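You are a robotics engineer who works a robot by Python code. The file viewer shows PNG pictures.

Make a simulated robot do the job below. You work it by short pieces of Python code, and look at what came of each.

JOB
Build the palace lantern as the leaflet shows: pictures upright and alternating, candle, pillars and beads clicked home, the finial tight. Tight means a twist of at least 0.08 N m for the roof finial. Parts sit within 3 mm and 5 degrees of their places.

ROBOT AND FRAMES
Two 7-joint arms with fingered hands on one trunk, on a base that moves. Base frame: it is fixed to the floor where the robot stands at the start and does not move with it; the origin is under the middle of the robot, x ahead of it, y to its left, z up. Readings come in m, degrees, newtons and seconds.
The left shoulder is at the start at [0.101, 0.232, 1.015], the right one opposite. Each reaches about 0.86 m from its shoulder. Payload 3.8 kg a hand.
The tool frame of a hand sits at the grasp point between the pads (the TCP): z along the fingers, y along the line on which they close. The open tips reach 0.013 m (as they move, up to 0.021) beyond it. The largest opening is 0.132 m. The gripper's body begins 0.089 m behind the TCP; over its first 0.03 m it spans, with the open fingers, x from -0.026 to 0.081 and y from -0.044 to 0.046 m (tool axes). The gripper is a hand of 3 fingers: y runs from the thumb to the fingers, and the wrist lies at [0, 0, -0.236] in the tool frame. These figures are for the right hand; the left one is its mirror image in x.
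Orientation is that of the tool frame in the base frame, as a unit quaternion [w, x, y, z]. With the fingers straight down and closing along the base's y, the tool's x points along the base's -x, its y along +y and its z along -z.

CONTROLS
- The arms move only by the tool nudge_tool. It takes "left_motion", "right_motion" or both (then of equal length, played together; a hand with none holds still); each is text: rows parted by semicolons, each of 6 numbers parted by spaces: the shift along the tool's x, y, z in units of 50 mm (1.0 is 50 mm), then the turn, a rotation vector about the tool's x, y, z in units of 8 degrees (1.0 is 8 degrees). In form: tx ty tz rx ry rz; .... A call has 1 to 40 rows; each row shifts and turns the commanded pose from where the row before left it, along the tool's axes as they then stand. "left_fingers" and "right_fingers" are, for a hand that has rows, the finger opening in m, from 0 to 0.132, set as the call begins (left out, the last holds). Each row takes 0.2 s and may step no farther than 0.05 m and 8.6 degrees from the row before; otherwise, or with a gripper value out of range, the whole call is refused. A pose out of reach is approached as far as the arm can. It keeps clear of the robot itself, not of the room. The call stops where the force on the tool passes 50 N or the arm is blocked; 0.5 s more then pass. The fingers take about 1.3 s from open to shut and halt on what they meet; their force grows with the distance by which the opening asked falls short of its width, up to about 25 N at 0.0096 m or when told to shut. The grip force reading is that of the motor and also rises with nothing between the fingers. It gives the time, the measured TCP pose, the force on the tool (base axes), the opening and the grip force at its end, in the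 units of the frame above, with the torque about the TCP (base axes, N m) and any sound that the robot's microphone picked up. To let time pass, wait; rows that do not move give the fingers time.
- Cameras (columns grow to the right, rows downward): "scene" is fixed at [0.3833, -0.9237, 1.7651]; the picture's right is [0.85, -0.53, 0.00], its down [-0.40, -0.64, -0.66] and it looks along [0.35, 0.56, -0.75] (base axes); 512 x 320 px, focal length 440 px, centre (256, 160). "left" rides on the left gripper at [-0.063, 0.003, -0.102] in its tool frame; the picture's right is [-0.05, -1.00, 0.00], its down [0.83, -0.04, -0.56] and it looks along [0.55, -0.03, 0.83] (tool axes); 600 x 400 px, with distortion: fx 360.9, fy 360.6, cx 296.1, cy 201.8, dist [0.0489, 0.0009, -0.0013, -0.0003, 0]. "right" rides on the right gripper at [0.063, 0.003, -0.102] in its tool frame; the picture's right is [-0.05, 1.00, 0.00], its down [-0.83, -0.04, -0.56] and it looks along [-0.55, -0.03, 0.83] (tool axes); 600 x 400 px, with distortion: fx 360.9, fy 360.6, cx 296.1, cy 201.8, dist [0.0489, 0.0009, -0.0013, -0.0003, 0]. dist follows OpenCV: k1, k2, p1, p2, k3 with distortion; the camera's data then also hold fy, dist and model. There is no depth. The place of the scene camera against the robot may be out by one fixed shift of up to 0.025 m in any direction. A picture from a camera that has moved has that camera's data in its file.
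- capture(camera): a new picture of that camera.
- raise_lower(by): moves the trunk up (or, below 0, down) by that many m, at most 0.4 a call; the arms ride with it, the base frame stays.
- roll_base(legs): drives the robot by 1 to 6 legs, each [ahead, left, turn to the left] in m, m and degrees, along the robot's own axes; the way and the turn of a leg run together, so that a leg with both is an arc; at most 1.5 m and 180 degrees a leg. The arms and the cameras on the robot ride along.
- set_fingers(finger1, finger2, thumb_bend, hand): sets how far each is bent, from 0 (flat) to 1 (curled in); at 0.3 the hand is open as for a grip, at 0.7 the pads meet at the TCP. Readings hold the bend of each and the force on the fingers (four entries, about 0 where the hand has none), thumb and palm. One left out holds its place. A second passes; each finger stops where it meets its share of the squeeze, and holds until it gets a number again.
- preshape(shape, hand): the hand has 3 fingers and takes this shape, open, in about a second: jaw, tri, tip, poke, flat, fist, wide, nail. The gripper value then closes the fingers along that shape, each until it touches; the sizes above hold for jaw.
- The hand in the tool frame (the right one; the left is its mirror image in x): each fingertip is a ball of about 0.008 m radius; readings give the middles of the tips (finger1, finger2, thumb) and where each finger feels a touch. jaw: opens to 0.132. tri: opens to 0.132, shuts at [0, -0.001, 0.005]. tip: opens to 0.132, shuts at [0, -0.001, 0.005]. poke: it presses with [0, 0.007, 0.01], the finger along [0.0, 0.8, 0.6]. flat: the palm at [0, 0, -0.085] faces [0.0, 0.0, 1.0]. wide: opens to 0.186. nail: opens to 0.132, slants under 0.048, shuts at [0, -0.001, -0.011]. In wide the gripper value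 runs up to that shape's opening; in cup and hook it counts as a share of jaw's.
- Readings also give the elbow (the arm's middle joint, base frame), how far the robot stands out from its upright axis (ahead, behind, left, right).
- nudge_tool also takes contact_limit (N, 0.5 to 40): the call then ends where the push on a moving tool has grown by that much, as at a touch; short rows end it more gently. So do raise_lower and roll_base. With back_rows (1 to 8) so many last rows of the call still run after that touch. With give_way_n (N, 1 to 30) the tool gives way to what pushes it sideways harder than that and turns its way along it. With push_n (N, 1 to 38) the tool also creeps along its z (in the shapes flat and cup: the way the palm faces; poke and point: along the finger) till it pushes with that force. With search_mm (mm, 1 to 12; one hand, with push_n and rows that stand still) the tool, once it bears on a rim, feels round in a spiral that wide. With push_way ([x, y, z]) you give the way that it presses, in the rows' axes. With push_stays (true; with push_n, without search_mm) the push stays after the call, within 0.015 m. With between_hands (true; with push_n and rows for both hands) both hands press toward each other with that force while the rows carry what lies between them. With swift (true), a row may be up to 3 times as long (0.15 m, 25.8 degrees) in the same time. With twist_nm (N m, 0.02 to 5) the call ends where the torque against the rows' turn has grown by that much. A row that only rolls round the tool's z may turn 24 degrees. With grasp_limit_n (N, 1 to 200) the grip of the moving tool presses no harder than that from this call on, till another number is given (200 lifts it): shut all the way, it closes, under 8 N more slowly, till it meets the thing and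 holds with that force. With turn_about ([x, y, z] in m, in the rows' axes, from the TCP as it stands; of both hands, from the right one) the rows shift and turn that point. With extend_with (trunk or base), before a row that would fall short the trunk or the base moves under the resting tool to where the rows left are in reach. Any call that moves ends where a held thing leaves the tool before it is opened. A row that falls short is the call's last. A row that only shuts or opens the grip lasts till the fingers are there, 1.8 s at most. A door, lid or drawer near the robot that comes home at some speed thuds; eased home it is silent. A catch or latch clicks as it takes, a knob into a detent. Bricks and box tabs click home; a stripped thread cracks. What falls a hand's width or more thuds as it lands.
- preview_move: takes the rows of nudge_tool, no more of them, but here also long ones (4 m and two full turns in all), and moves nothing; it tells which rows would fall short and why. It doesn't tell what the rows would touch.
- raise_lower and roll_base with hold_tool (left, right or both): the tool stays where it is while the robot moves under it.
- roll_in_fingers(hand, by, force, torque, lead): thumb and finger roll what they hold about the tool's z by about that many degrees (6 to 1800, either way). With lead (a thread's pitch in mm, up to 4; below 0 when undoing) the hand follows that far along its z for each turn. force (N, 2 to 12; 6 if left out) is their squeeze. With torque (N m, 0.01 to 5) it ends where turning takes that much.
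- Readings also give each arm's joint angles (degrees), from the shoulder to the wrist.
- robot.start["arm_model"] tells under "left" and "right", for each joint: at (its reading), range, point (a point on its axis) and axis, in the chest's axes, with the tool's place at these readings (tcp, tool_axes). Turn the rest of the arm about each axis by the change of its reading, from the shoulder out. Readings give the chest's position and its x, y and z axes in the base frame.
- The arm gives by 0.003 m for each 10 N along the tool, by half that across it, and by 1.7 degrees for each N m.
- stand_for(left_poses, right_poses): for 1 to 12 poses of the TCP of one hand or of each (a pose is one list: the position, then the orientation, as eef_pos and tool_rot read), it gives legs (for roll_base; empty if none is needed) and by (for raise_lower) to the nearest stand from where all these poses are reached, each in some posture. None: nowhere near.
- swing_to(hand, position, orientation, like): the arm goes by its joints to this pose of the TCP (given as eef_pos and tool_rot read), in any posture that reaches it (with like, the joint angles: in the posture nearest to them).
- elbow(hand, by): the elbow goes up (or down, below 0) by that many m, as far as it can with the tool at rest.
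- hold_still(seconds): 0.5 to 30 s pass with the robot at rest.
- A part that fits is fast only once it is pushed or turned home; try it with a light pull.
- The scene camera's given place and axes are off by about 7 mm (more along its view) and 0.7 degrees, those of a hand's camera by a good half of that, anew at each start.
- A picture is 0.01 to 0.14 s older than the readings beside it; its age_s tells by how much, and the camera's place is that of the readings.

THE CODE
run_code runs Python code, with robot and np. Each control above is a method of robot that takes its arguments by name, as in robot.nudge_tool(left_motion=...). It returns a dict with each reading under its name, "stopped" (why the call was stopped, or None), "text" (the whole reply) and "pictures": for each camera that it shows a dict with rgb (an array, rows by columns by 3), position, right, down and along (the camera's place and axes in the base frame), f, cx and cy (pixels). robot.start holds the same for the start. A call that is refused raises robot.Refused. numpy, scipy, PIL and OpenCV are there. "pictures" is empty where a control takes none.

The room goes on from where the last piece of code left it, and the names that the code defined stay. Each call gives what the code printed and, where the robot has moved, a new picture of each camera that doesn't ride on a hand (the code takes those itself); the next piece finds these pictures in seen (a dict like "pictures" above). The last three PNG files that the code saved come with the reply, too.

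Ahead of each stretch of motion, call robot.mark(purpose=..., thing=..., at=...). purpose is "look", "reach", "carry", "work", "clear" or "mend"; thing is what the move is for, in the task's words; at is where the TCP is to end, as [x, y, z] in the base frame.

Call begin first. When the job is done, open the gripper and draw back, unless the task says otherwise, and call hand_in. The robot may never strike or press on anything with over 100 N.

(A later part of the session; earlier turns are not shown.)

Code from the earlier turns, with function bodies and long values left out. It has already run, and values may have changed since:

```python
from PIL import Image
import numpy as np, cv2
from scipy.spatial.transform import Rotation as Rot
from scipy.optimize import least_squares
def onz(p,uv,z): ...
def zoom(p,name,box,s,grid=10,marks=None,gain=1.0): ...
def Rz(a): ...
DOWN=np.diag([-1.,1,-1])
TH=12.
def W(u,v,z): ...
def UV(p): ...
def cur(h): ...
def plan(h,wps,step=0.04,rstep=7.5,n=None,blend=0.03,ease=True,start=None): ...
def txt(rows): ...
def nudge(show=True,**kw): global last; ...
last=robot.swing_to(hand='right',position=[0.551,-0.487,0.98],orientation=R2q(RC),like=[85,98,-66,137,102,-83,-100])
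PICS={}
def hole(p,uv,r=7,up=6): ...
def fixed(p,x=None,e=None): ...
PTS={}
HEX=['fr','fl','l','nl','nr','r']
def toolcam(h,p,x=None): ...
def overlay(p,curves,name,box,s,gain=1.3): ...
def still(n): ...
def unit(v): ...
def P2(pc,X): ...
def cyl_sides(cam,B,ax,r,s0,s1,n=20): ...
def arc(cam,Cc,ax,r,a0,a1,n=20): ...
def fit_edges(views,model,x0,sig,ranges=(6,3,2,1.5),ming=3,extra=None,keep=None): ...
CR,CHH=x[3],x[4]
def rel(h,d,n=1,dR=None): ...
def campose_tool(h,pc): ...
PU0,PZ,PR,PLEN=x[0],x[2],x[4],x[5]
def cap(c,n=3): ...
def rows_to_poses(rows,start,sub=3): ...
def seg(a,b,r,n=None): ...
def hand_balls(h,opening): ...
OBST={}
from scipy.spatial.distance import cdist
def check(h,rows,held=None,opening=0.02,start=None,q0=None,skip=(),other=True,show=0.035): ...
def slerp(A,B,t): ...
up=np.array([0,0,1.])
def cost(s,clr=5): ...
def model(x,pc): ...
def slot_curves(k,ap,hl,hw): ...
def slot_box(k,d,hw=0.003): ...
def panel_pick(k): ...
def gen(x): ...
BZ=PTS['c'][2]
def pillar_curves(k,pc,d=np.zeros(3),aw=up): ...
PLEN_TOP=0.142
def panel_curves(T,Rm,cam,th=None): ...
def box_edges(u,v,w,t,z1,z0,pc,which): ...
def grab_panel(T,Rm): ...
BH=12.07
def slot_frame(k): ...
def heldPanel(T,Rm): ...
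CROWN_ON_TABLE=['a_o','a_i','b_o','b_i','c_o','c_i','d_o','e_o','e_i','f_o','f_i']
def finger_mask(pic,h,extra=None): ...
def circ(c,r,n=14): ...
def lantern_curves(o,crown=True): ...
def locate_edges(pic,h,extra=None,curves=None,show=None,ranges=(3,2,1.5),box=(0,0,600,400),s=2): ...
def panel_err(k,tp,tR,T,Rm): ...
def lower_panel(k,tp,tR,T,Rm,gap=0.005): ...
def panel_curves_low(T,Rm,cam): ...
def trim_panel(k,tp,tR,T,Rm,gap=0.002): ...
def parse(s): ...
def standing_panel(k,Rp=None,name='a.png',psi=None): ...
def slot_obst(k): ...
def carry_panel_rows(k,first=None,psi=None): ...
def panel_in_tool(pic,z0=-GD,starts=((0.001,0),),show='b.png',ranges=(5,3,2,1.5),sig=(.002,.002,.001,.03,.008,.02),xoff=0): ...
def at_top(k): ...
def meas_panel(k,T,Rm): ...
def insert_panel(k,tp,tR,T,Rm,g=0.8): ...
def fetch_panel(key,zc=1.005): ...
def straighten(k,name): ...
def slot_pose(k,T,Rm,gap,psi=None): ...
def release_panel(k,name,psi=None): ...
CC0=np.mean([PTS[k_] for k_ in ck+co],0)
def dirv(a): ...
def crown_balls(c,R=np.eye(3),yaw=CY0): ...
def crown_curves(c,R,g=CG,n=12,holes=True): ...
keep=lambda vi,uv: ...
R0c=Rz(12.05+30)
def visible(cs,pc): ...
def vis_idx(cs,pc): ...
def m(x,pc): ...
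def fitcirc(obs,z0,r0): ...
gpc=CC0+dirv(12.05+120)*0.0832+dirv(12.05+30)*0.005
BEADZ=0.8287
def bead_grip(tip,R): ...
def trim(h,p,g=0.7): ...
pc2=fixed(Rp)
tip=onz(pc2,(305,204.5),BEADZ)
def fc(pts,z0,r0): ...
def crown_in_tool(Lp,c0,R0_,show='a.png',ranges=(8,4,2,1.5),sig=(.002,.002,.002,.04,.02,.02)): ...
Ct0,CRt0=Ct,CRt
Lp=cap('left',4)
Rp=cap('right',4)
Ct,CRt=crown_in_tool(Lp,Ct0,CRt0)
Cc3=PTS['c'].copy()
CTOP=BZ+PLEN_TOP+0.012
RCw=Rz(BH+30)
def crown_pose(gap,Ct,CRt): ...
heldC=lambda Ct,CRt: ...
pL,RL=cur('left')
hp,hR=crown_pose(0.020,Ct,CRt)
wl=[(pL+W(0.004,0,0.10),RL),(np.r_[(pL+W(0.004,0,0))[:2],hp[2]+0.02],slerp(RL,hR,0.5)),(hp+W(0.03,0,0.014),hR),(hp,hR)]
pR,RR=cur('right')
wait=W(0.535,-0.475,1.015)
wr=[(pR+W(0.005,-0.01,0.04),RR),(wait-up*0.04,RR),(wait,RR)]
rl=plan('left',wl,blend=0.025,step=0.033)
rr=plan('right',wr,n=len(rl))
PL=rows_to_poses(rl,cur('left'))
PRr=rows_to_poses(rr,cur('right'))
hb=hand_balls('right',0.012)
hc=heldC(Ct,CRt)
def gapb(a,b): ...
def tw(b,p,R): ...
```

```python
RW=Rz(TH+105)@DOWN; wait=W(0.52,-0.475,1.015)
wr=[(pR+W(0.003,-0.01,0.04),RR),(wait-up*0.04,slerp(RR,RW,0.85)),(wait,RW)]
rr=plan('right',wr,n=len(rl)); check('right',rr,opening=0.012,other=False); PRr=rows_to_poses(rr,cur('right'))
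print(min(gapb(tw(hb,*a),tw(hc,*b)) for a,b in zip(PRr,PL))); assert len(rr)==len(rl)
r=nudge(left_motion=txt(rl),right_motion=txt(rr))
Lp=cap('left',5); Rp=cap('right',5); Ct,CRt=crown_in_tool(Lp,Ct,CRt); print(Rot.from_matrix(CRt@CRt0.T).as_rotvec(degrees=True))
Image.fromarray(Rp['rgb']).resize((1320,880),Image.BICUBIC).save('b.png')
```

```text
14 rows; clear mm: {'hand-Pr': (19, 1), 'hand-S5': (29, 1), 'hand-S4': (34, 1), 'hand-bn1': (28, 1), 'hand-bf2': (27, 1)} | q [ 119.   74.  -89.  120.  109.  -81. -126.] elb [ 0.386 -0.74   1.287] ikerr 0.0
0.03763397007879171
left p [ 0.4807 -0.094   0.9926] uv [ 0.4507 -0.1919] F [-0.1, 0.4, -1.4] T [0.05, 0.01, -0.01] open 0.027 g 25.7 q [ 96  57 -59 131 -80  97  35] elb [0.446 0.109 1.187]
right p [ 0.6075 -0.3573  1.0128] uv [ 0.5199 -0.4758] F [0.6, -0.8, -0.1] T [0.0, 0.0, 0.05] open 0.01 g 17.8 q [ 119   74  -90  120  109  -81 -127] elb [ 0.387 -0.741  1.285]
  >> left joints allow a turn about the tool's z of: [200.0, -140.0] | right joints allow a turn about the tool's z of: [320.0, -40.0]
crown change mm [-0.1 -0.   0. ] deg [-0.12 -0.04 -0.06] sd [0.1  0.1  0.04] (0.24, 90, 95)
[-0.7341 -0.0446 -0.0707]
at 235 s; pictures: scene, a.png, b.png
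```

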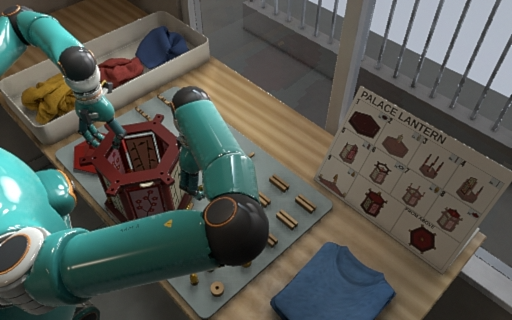

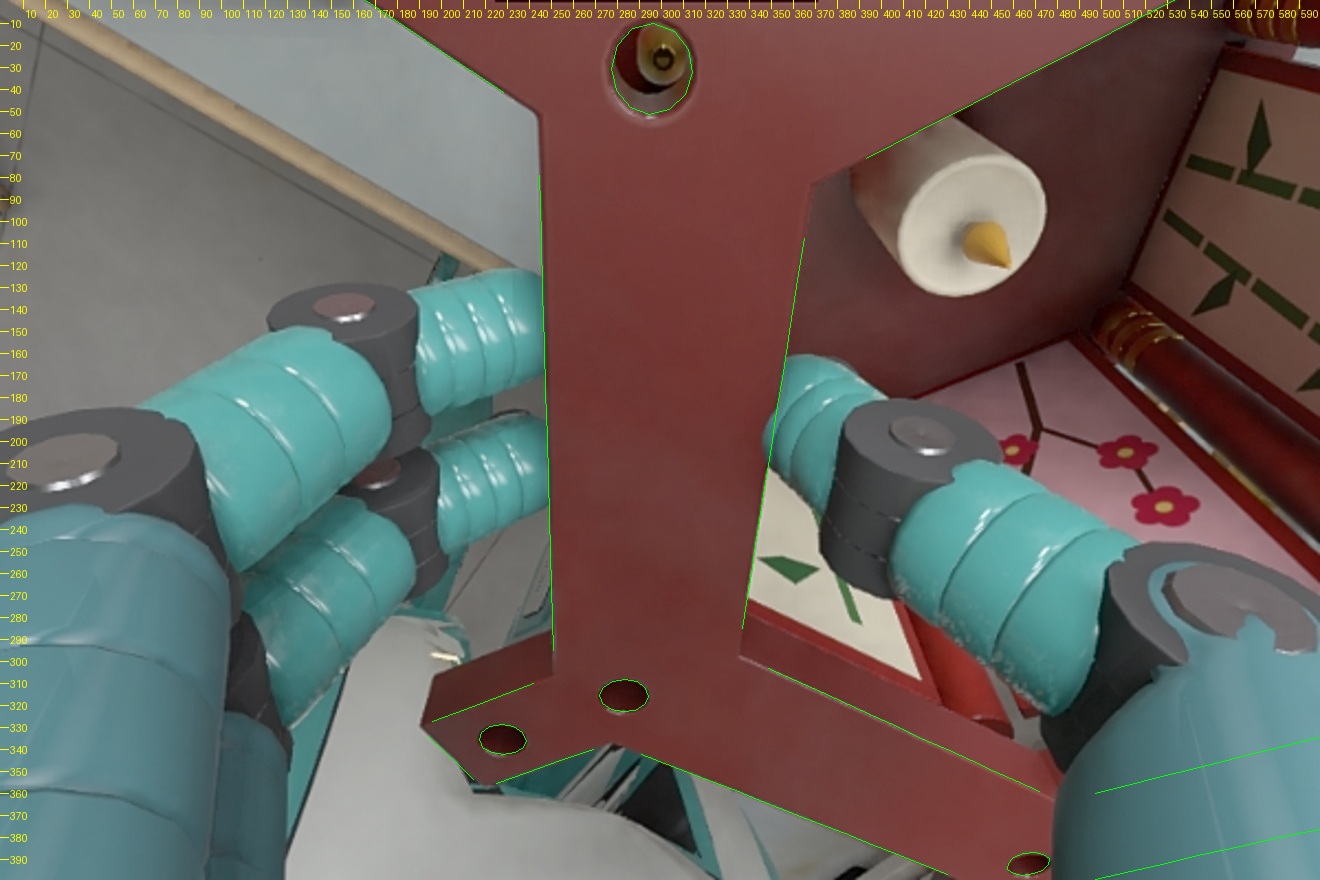

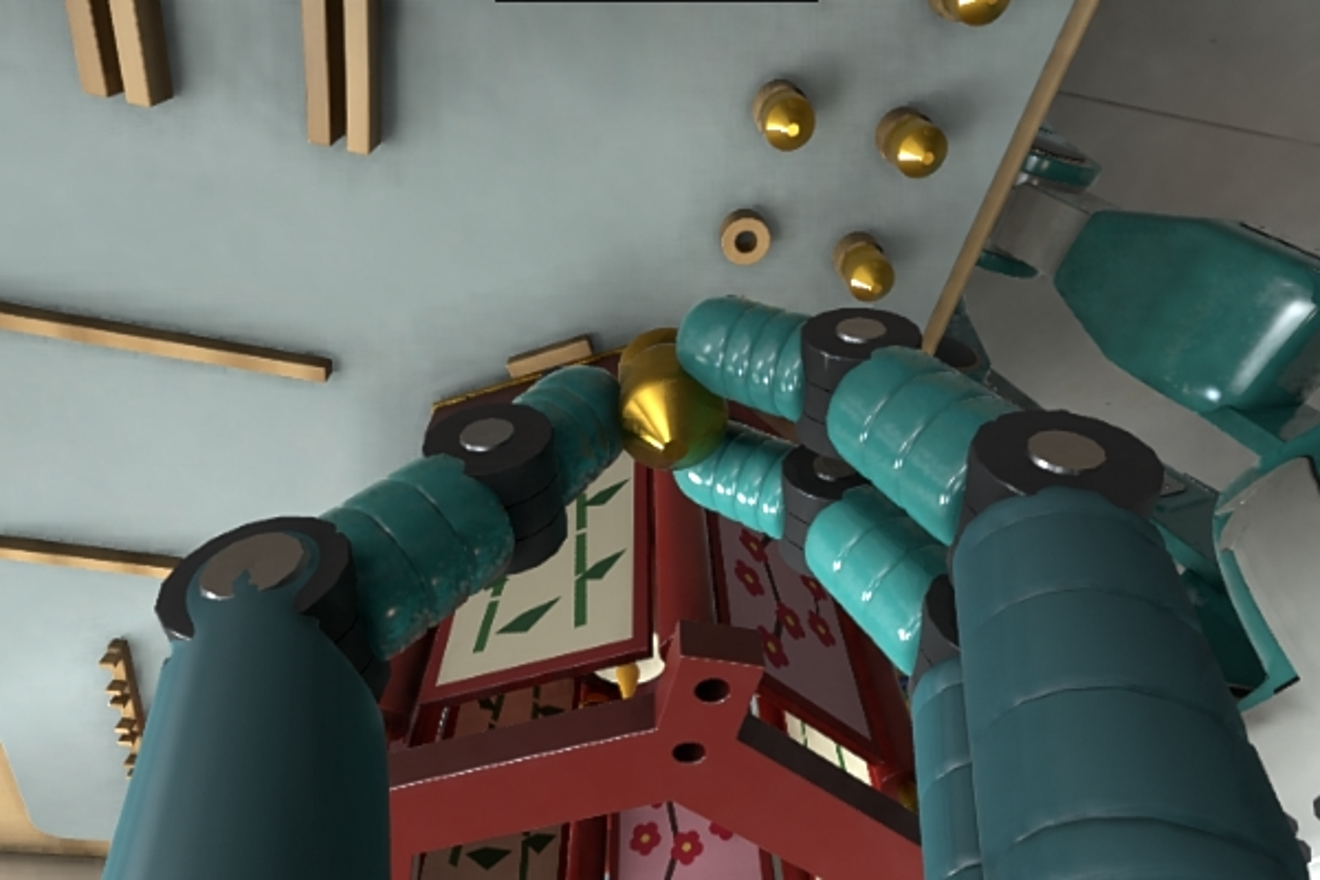

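```python
def crown_err(c,R,label=''):
    out=[]
    for i in range(6):
        h_=c+R@(dirv(60*i)*0.1); k_=min(HEX,key=lambda n:np.linalg.norm((PTS[n]-h_)[:2])); d=UV(h_-R[:,2]*0.012-PTS[k_]-up*PLEN_TOP)*1000
        out.append('%s(%.1f,%.1f,%.1f)'%(k_,*d))
    print(label,' '.join(out))
def low_curves(o):
    cs=[]
    for k_ in HEX: cs+=cyl_sides(o,PTS[k_],up,PR,0.04,0.125,8)
    return cs+[arc(o,PTS['c']+up*(CHH-0.0005),up,CR-0.0002,100,260,10)]
pL,RL=cur('left'); crown_err(pL+RL@Ct,RL@CRt,'by readings')
pcL=fixed(Lp); print('pin l at',P2(pcL,PTS['l']+up*(PLEN_TOP+0.012)), 'seen 300.9 25.9; ->',(UV(onz(pcL,(300.9,25.9),BZ+PLEN_TOP+0.012)-PTS['l'])*1000).round(1))
hcL=heldC(Ct,CRt)
pcL=locate_edges(Lp,'left',hcL,curves=low_curves,show='a.png'); tp,tR=campose_tool('left',pcL); crown_err(tp+tR@Ct,tR@CRt,'left cam')
print('pin l ->',(UV(onz(pcL,(300.9,25.9),BZ+PLEN_TOP+0.012)-PTS['l'])*1000).round(1))
bead_ball=np.array([[0,0.002,0.0,0.010],[0,0.002,0.012,0.010]])
pR,RR=cur('right'); cw=crown_balls(tp+tR@Ct,tR@CRt,yaw=-30); cw_t=np.c_[(cw[:,:3]-pR)@RR,cw[:,3]]
pcR=locate_edges(Rp,'right',np.r_[bead_ball,cw_t],curves=low_curves)
c1,R1=tp+tR@Ct,tR@CRt
for r_ in (0.1,0.125):
    X=c1+R1@(dirv(240)*r_); uv=P2(pcR,X)[0]; h_=hole(Rp,uv,12); print(r_,UV(X).round(4),uv.round(1),h_.round(1),(UV(onz(pcR,h_,X[2])-X)*1000).round(1))
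overlay(Rp,[(P2(pcR,c),(0,255,0)) for c in visible(crown_curves(c1,R1),pcR)]+[(P2(pcR,c),(255,255,0)) for c in visible(low_curves(pcR['position']),pcR)],'b.png',(160,200,440,400),4.5,gain=1.6)
```

```text
by readings fl(0.9,2.2,19.5) l(0.7,1.8,20.0) nl(1.0,1.5,20.0) nr(1.4,1.5,19.6) r(1.6,1.9,19.3) fr(1.3,2.2,19.2)
pin l at [[298.6007  24.553 ]] seen 300.9 25.9; -> [  0.1  -0.7 154.1]
located [-0.5 -0.1 -0.   0.1 -0.4  0.2] (0.08, 20, 21)
left cam fl(0.5,2.4,19.4) l(0.4,2.2,20.0) nl(0.5,2.1,20.0) nr(0.7,2.1,19.6) r(0.8,2.3,19.2) fr(0.6,2.4,18.9)
pin l -> [  0.   -0.1 154.1]
located [-0.2  0.8  0.5 -0.3  0.1 -0.1] (0.5, 23, 31)
0.1 [ 0.4882 -0.3661  0.9947] [313.  341.6] [312.3 341.5] [ 0.4 -0.   0. ]
0.125 [ 0.4883 -0.3911  0.9947] [323.7 313. ] [322.9 313.2] [0.4 0.2 0. ]
at 235 s; pictures: a.png, b.png
```

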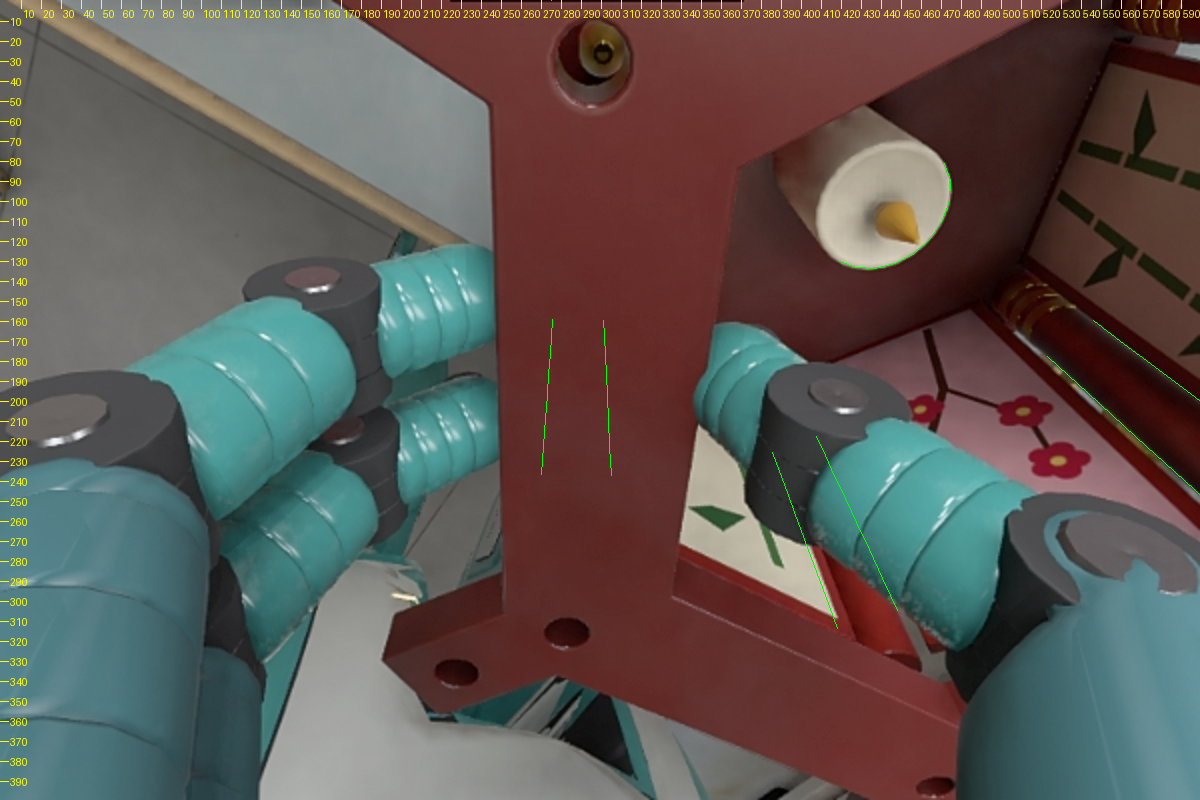

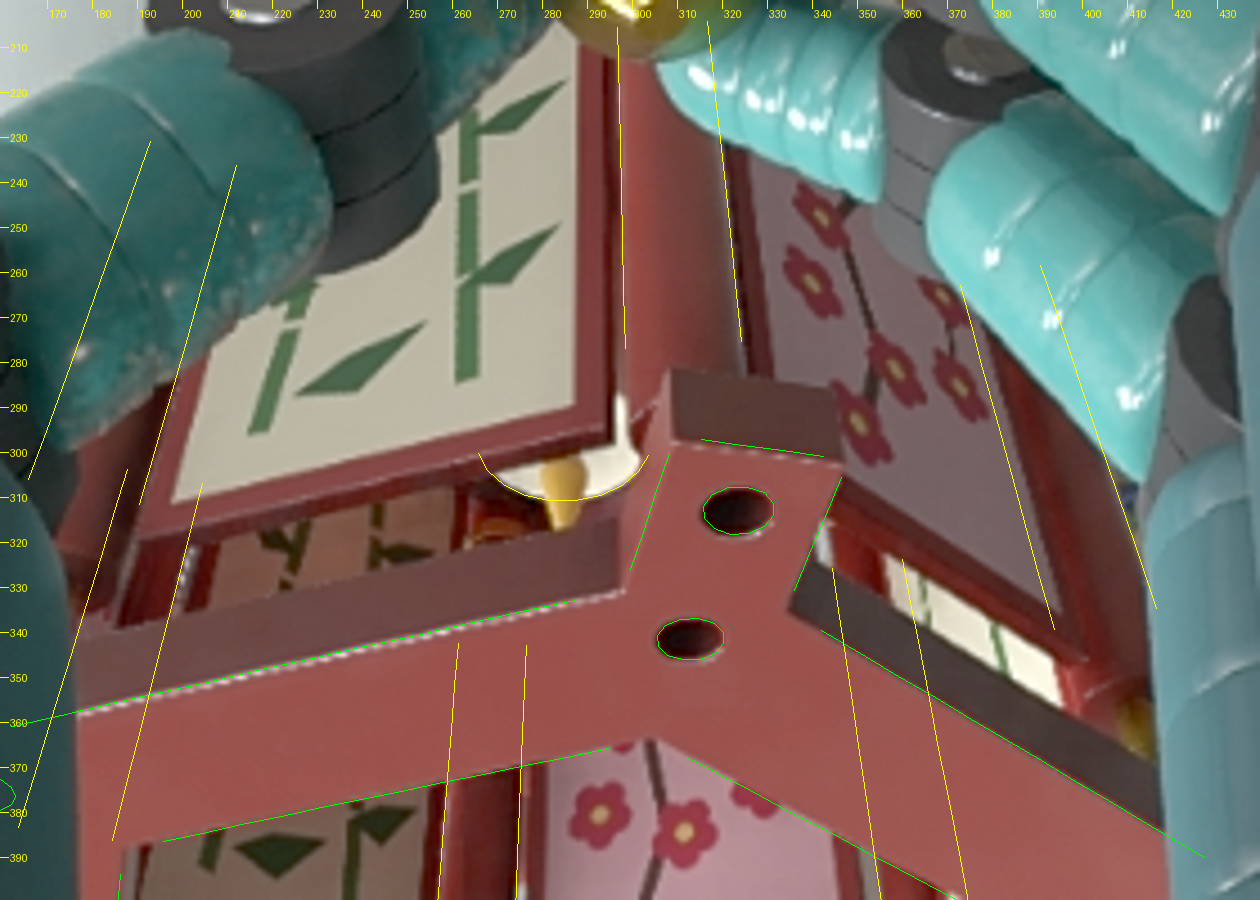

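```python
hp,hR=crown_pose(0.0135,Ct,CRt); hp=hp+W(-0.0001,0.0003,0)
r=nudge(left_motion=txt(plan('left',[(hp,hR)],start=(tp,tR),n=2,ease=False)))
def crown_state(show='a.png'):
    global Ct,CRt,tp,tR,Lp
    Lp=cap('left',5); Ct,CRt=crown_in_tool(Lp,Ct,CRt,show=None,ranges=(3,2,1.5))
    pL,RL=cur('left'); crown_err(pL+RL@Ct,RL@CRt,'by readings')
    pcL=locate_edges(Lp,'left',heldC(Ct,CRt),curves=low_curves); tp,tR=campose_tool('left',pcL); crown_err(tp+tR@Ct,tR@CRt,'left cam')
    c1,R1=tp+tR@Ct,tR@CRt; Rp=cap('right',4)
    im=Image.new('RGB',(1500,760)); im.paste(overlay(Lp,[(P2(pcL,PTS['l']+up*(PLEN_TOP+0.012)),(0,255,0))],show,(255,0,335,76),10,gain=1.5).crop((0,0,750,760)),(0,0))
    im.paste(overlay(Rp,[],show,(200,210,430,400),3.5,gain=1.5),(750,0)); im.save(show)
crown_state()
```

```text
left p [ 0.4796 -0.0962  0.986 ] uv [ 0.4491 -0.1938] F [0.0, 0.1, -1.3] T [0.09, 0.09, 0.0] open 0.027 g 24.9 q [ 95  56 -59 131 -82  96  36] elb [0.448 0.106 1.18 ]
  >> left joints allow a turn about the tool's z of: [200.0, -140.0]
crown change mm [0. 0. 0.] deg [ 0.04 -0.02 -0.04] sd [0.1  0.1  0.04] (0.25, 90, 96)
by readings fl(-0.6,0.3,13.4) l(-0.8,-0.1,13.4) nl(-0.5,-0.5,13.3) nr(-0.0,-0.5,13.4) r(0.2,-0.0,13.6) fr(-0.1,0.3,13.5)
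located [-0.1 -0.9 -0.3  0.3 -0.1  0. ] (0.12, 20, 21)
left cam fl(-0.1,0.1,13.0) l(-0.2,-0.1,13.0) nl(-0.1,-0.2,13.0) nr(0.1,-0.2,13.0) r(0.2,0.0,13.1) fr(0.0,0.1,13.0)
at 236 s; pictures: scene, a.png
```

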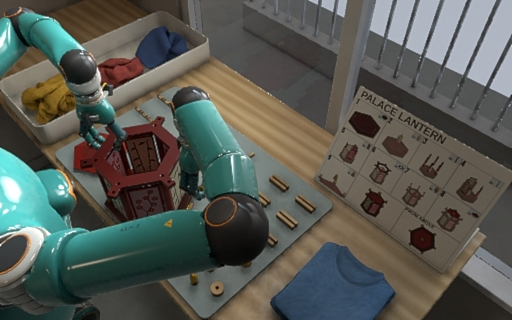

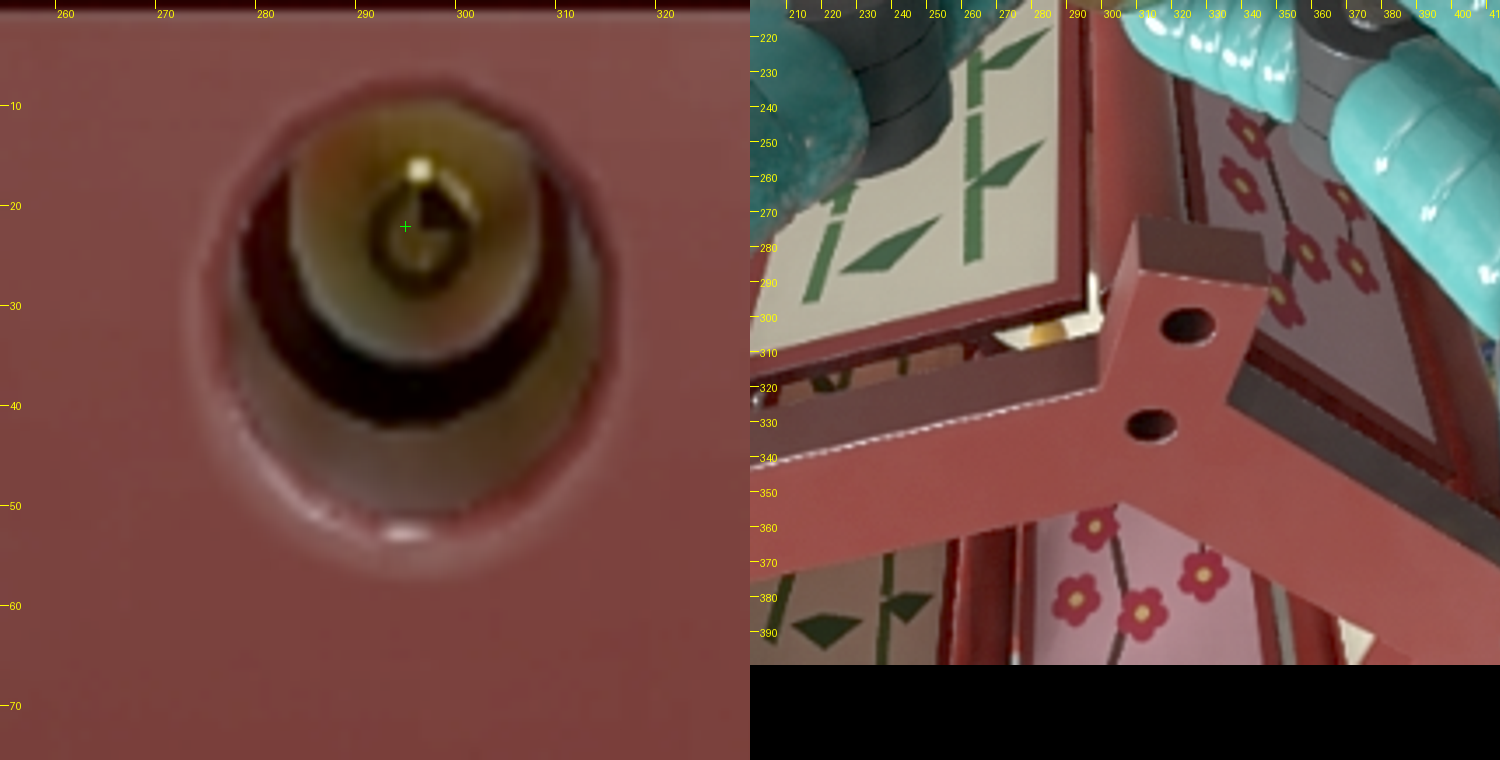

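```python
r=nudge(left_motion=txt(rel('left',[0,0,-0.016],6)),contact_limit=5)
crown_state()
```

```text
STOPPED stopped in row 6 (left hand): the force on the tool changed by as much as was asked; the commanded pose now lies on the row's line, as far along as the tool got
left p [ 0.4801 -0.0952  0.9729] uv [ 0.4498 -0.1929] F [-0.4, -0.6, 1.1] T [0.1, 0.06, -0.02] open 0.0271 g 24.8 q [ 94  56 -60 132 -84  95  36] elb [0.446 0.11  1.175]
  >> left joints allow a turn about the tool's z of: [200.0, -130.0] | stopped in row 6 (left hand): the force on the tool changed by as much as was asked; the commanded pose now lies on the row's line, as far along as the tool got
crown change mm [ 0.1 -0.1 -0. ] deg [-0.4   0.23 -0.  ] sd [0.1  0.09 0.04] (0.19, 92, 97)
by readings fl(0.0,0.8,0.2) l(-0.1,0.6,0.3) nl(0.1,0.3,0.2) nr(0.4,0.4,0.2) r(0.6,0.7,0.3) fr(0.3,0.8,0.2)
located [ 0.8  0.6 -0.4 -0.2  0.2  0.4] (0.16, 18, 19)
left cam fl(-0.3,-0.5,0.1) l(-0.4,-0.8,0.3) nl(-0.2,-1.1,0.1) nr(0.1,-1.0,-0.1) r(0.3,-0.7,-0.1) fr(0.1,-0.5,-0.1)
at 238 s; pictures: scene, a.png
```

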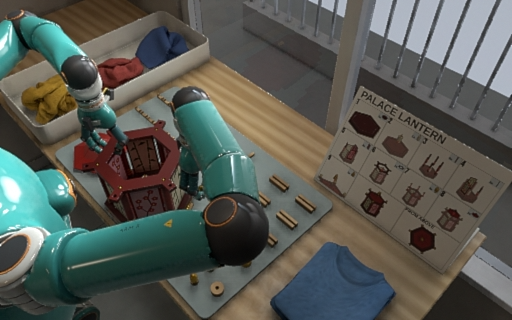

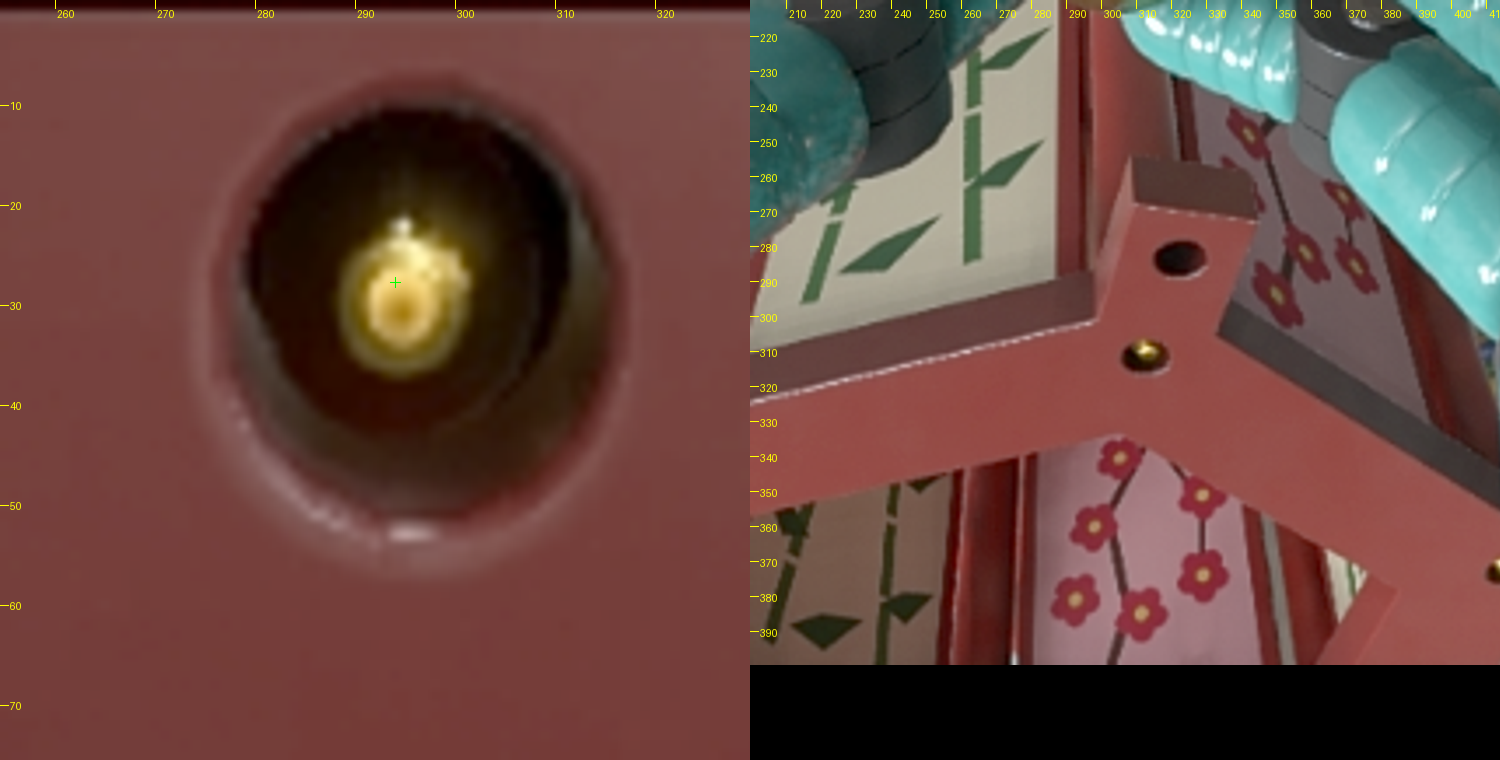

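```python
CW=np.array([Cc3[0],Cc3[1],CTOP]); OBST['crown']=crown_balls(CW,yaw=BH)
ANG={'fl':30,'l':90,'nl':150,'nr':210,'r':270,'fr':330}
def bead_hole(n,c=None,R=None):
    c=CW if c is None else c; R=RCw if R is None else R
    return c+R@(dirv(ANG[n]-30)*0.125)
def tcirc(T,ax,depth,r,a0,a1,n):
    e1=unit(np.array([1,0,0])-ax*ax[0]); e2=np.cross(ax,e1); a=np.radians(np.linspace(a0,a1,n))[:,None]
    return T+ax*depth+r*(np.cos(a)*e1+np.sin(a)*e2)
def bead_curves(T,ax,held=True):
    if held: return [tcirc(T,ax,0,0.0019,0,360,14),tcirc(T,ax,0.0066,0.0087,135,225,10),tcirc(T,ax,0.0192,0.0083,-60,5,7),tcirc(T,ax,0.0259,0.008,-70,5,9)]
    return [tcirc(T,ax,0,0.0019,0,360,14),tcirc(T,ax,0.0066,0.0087,95,265,16),tcirc(T,ax,0.0192,0.0083,-55,55,9),tcirc(T,ax,0.0259,0.008,-55,55,9)]
def bead_in_tool(Rp,T0,show='b.png',held=True,ranges=(3,2,1.5),sz=0.0003):
    tc=toolcam('right',Rp); un=lambda x:(T0+x[:3],unit(np.array([x[3],x[4],1.0])))
    res=[fit_edges([tc],lambda x,pc:bead_curves(*un(x),held),[a,b,0,0,0],[.002,.002,sz,.03,.03],ranges=ranges,ming=1.5) for a in (-0.001,0,0.001) for b in (-0.001,0,0.001)]
    x,sd,q=max(res,key=lambda r:r[2][1]-5*r[2][0]); T,ax=un(x)
    print('bead tip mm',(T*1000).round(1),'tilt deg',np.degrees(x[3:]).round(1),'pin end',((T+ax*0.036)*1000).round(1),q)
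    if show: overlay(Rp,[(P2(tc,c),(0,255,0)) for c in bead_curves(T,ax,held)],show,(250,120,370,230),7,gain=1.4)
    return T,ax
T1,ax1=bead_in_tool(PICS['R31'],np.array([0.0006,0.0019,-0.0068]),show='a.png',held=False)
Tb,axb=bead_in_tool(cap('right',4),T1)
def bead_pose(hole_,gap,R,Tb,axb): return hole_+up*gap-R@(Tb+axb*0.0259)
pR,RR=cur('right'); tgt=bead_pose(bead_hole('r'),0.016,RW,Tb,axb)
rr=plan('right',[(tgt+up*0.012+W(0.004,-0.012,0),RW),(tgt,RW)],blend=0.008,step=0.03)
heldB=lambda Tb,axb: seg(Tb+axb*0.009,Tb+axb*0.03,0.008)
check('right',rr+rel('right',[0,0,-0.016],1),opening=0.012,show=0.08); print(UV(tgt))
```

```text
bead tip mm [-0.9  2.4 -7. ] tilt deg [0.4 0.1] pin end [-0.6  2.5 29. ] (0.12, 47, 48)
bead tip mm [-0.4  2.8 -7.4] tilt deg [ 0.6 -2.8] pin end [-0.   1.1 28.6] (0.2, 39, 40)
6 rows; clear mm: {'hand-Pr': (15, 6), 'hand-S5': (31, 6), 'hand-S4': (28, 6), 'hand-crown': (4, 6)} | q [ 120.   60.  -90.  122.  107.  -77. -111.] elb [ 0.431 -0.68   1.29 ] ikerr 0.0
[ 0.4889 -0.3931  1.0101]
at 238 s; pictures: a.png, b.png
```

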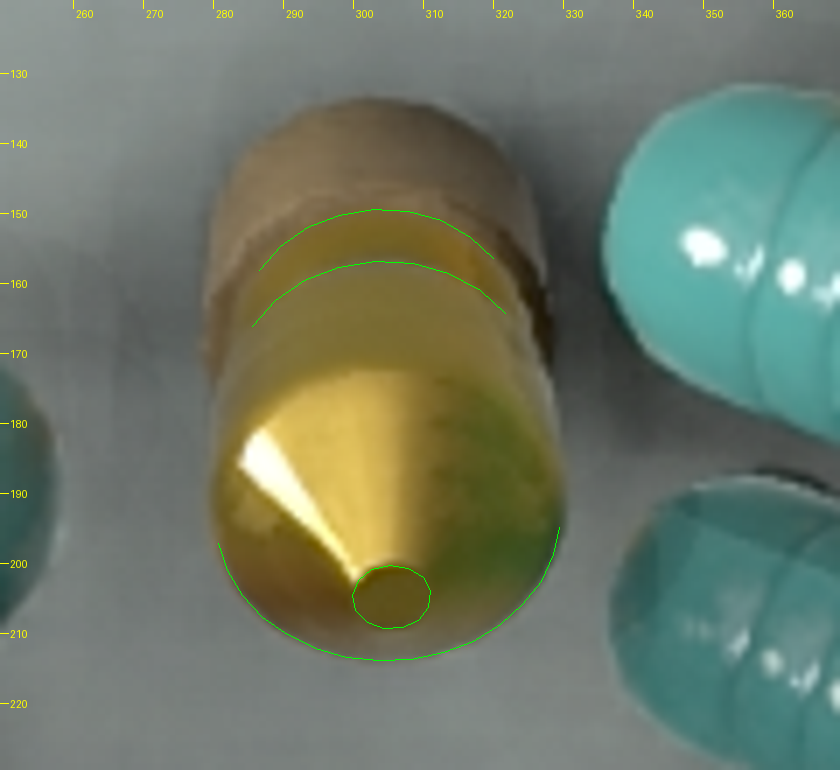

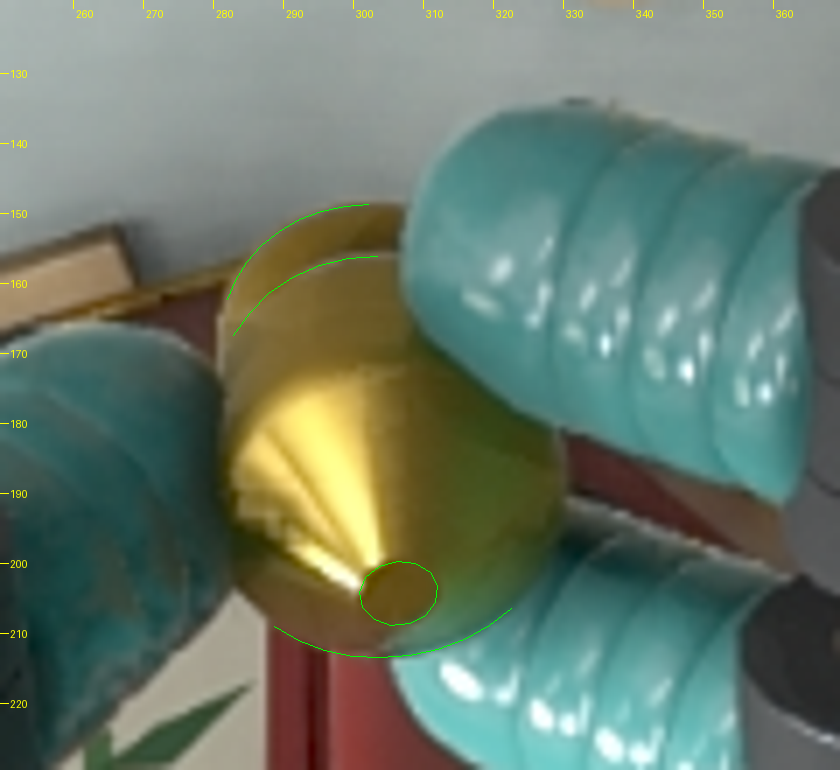

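```python
def bead_R(psi,axb):
    R=Rz(TH+psi)@DOWN; v=np.cross(axb,[0,0,1.0]); return R@Rot.from_rotvec(v/np.linalg.norm(v)*np.arcsin(np.linalg.norm(v))).as_matrix()
PLACED=[]
def crown_seen(Rp,extra=None,show='a.png',ranges=(5,3,2,1.5),box=(130,40,470,400),s=2.6):
    """true right tool pose, taking the crown as standing at CW,RCw"""
    tc=toolcam('right',Rp); p,R=cur('right'); c0,R0_=R.T@(CW-p),R.T@RCw
    ex=[] if extra is None else [extra]
    for n in PLACED:
        b=seg(bead_hole(n)+up*0.004,bead_hole(n)+up*0.02,0.009); ex.append(np.c_[(b[:,:3]-p)@R,b[:,3]])
    lp,lR=cur('left'); b=tw(hand_balls('left',last['left_opening']),lp,lR); ex.append(np.c_[(b[:,:3]-p)@R,b[:,3]])
    mask=finger_mask(Rp,'right',np.concatenate(ex)); keep=lambda vi,uv: mask[np.clip(uv[:,1],0,399).astype(int),np.clip(uv[:,0],0,599).astype(int)]==0
    idx=vis_idx(crown_curves(c0,R0_),tc); piv=np.array([0,0,0.03])
    def un(x):
        Q=Rot.from_rotvec(x[3:]).as_matrix(); return piv+x[:3]+Q@(c0-piv),Q@R0_
    def m(x,pc):
        cs=crown_curves(*un(x),n=24); return [cs[i] for i in idx]
    x,sd,q=fit_edges([tc],m,np.zeros(6),[.001,.001,.0005,.004,.004,.005],ranges=ranges,keep=keep,ming=4)
    c,Rc=un(x); tR=RCw@Rc.T; tp=CW-tR@c
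    print('crown seen',(x[:3]*1000).round(1),np.degrees(x[3:]).round(2),'sd',(sd[:3]*1000).round(2),q)
    if show: overlay(Rp,[(P2(tc,c_),(0,255,0)) for c_ in m(x,tc)],show,box,s,gain=1.3)
    return tp,tR
def bead_err(n,tp,tR,Tb,axb):
    sh=tp+tR@(Tb+axb*0.0259); pe=tp+tR@(Tb+axb*0.036); d=pe-bead_hole(n); a=tR@axb
    print(n,'pin end off uv mm',(UV(d)[:2]*1000).round(1),'shoulder gap %.1f'%((sh[2]-CTOP)*1000),'tilt',np.degrees(UV(a)[:2]).round(1)); return np.r_[d[:2],sh[2]-CTOP]
Rb=bead_R(105,axb); print(Rb@axb)
tgt=bead_pose(bead_hole('r'),0.016,Rb,Tb,axb)
rr=plan('right',[(tgt+up*0.008+W(0.004,-0.012,0),Rb),(tgt,Rb)],blend=0.008,step=0.03)
robot.mark(purpose='carry',thing='bead',at=(tgt-up*0.016).tolist())
r=nudge(right_motion=txt(rr))
Rp=cap('right',4); Tb,axb=bead_in_tool(Rp,Tb); tp,tR=crown_seen(Rp,heldB(Tb,axb)); d=bead_err('r',tp,tR,Tb,axb)
```

```text
[ 0.  0. -1.]
right p [ 0.5621 -0.2814  1.013 ] uv [ 0.4913 -0.3921] F [-0.8, 0.2, 0.0] T [-0.02, 0.01, -0.02] open 0.01 g 17.7 q [ 121   60  -88  118  112  -80 -114] elb [ 0.427 -0.679  1.294]
  >> right joints allow a turn about the tool's z of: [320.0, -60.0]
bead tip mm [-0.2  2.8 -7.7] tilt deg [ 0.8 -2.6] pin end [ 0.3  1.1 28.3] (0.16, 40, 40)
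crown seen [ 0.5 -0.9 -1.1] [0.37 0.05 0.01] sd [0.08 0.14 0.18] (0.15, 167, 174)
r pin end off uv mm [0.5 0.9] shoulder gap 18.2 tilt [-0.6 -0.2]
at 239 s; pictures: scene, b.png, a.png
```

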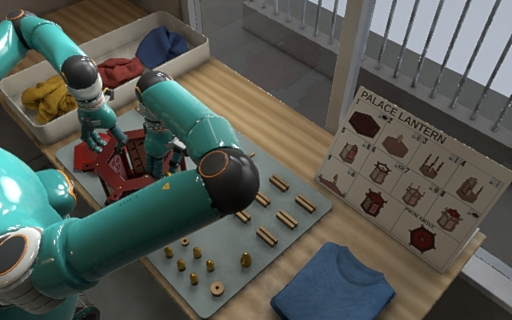

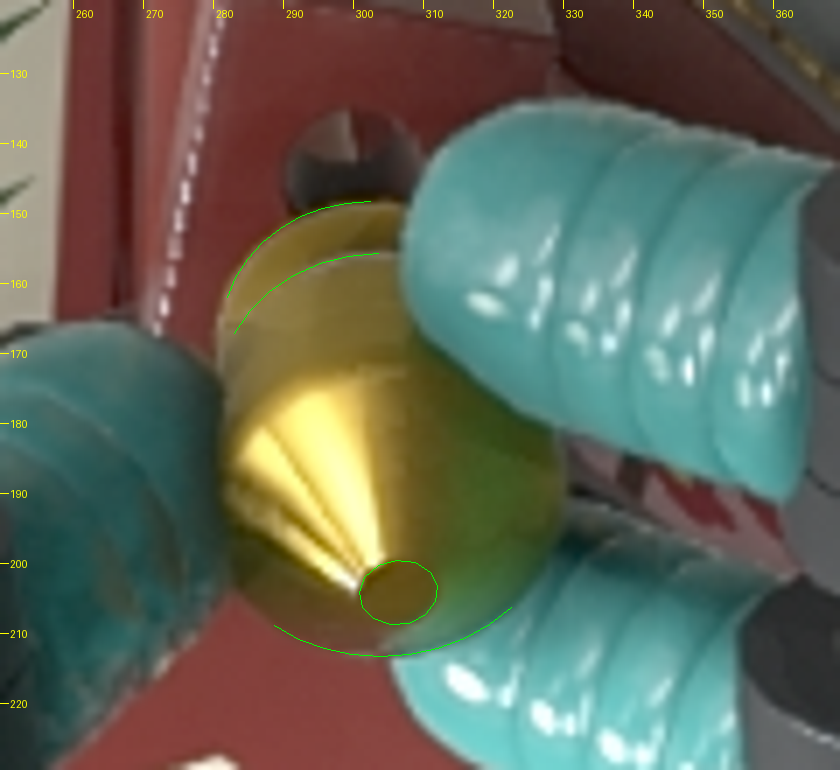

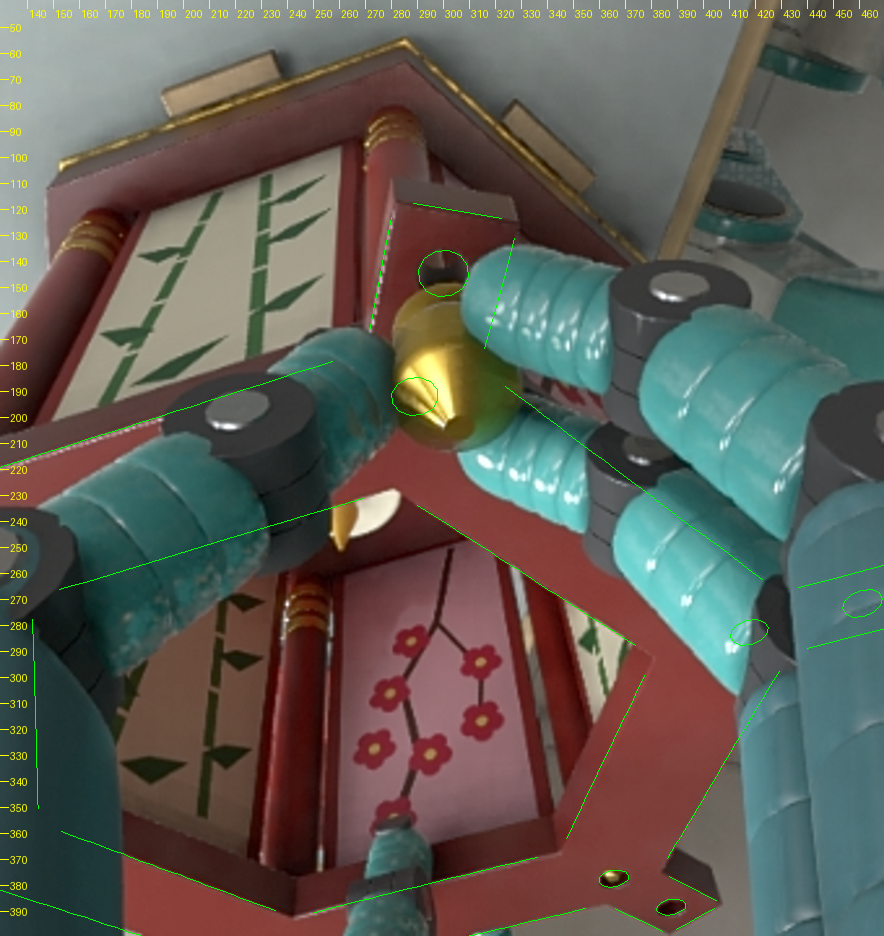

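```python
robot.mark(purpose='work',thing='bead',at=(cur('right')[0]-d).tolist())
r=nudge(right_motion=txt(rel('right',[-d[0]*0.8,-d[1]*0.8,-0.005],1)+rel('right',[0,0,-(d[2]-0.005+0.003)],8)),contact_limit=4)
print(last['left_contact_force'],last['left_wrist_torque'])
Rp=cap('right',4); Tb,axb=bead_in_tool(Rp,Tb); tp,tR=crown_seen(Rp,heldB(Tb,axb)); d=bead_err('r',tp,tR,Tb,axb)
```

```text
STOPPED stopped in row 9 (right hand): the force on the tool changed by as much as was asked; the commanded pose now lies on the row's line, as far along as the tool got
right p [ 0.5597 -0.2834  0.9923] uv [ 0.4885 -0.3936] F [0.4, -0.5, 1.5] T [0.04, -0.01, 0.05] open 0.0097 g 22.4 q [ 119   60  -89  120  110  -78 -113] elb [ 0.434 -0.68   1.286]
  >> right joints allow a turn about the tool's z of: [320.0, -60.0] | heard: snap | stopped in row 9 (right hand): the force on the tool changed by as much as was asked; the commanded pose now lies on the row's line, as far along as the tool got
[0.1, 0.6, 0.4] [0.11, 0.08, -0.01]
bead tip mm [-0.3  2.8 -7.8] tilt deg [ 1.2 -3.6] pin end [ 0.4  0.6 28.1] (0.17, 39, 40)
crown seen [0.8 1.2 0.2] [ 0.09  0.05 -0.15] sd [0.14 0.11 0.24] (0.12, 83, 87)
r pin end off uv mm [0.3 0.3] shoulder gap -1.1 tilt [ 0.9 -0.1]
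at 241 s; pictures: scene, b.png, a.png
```

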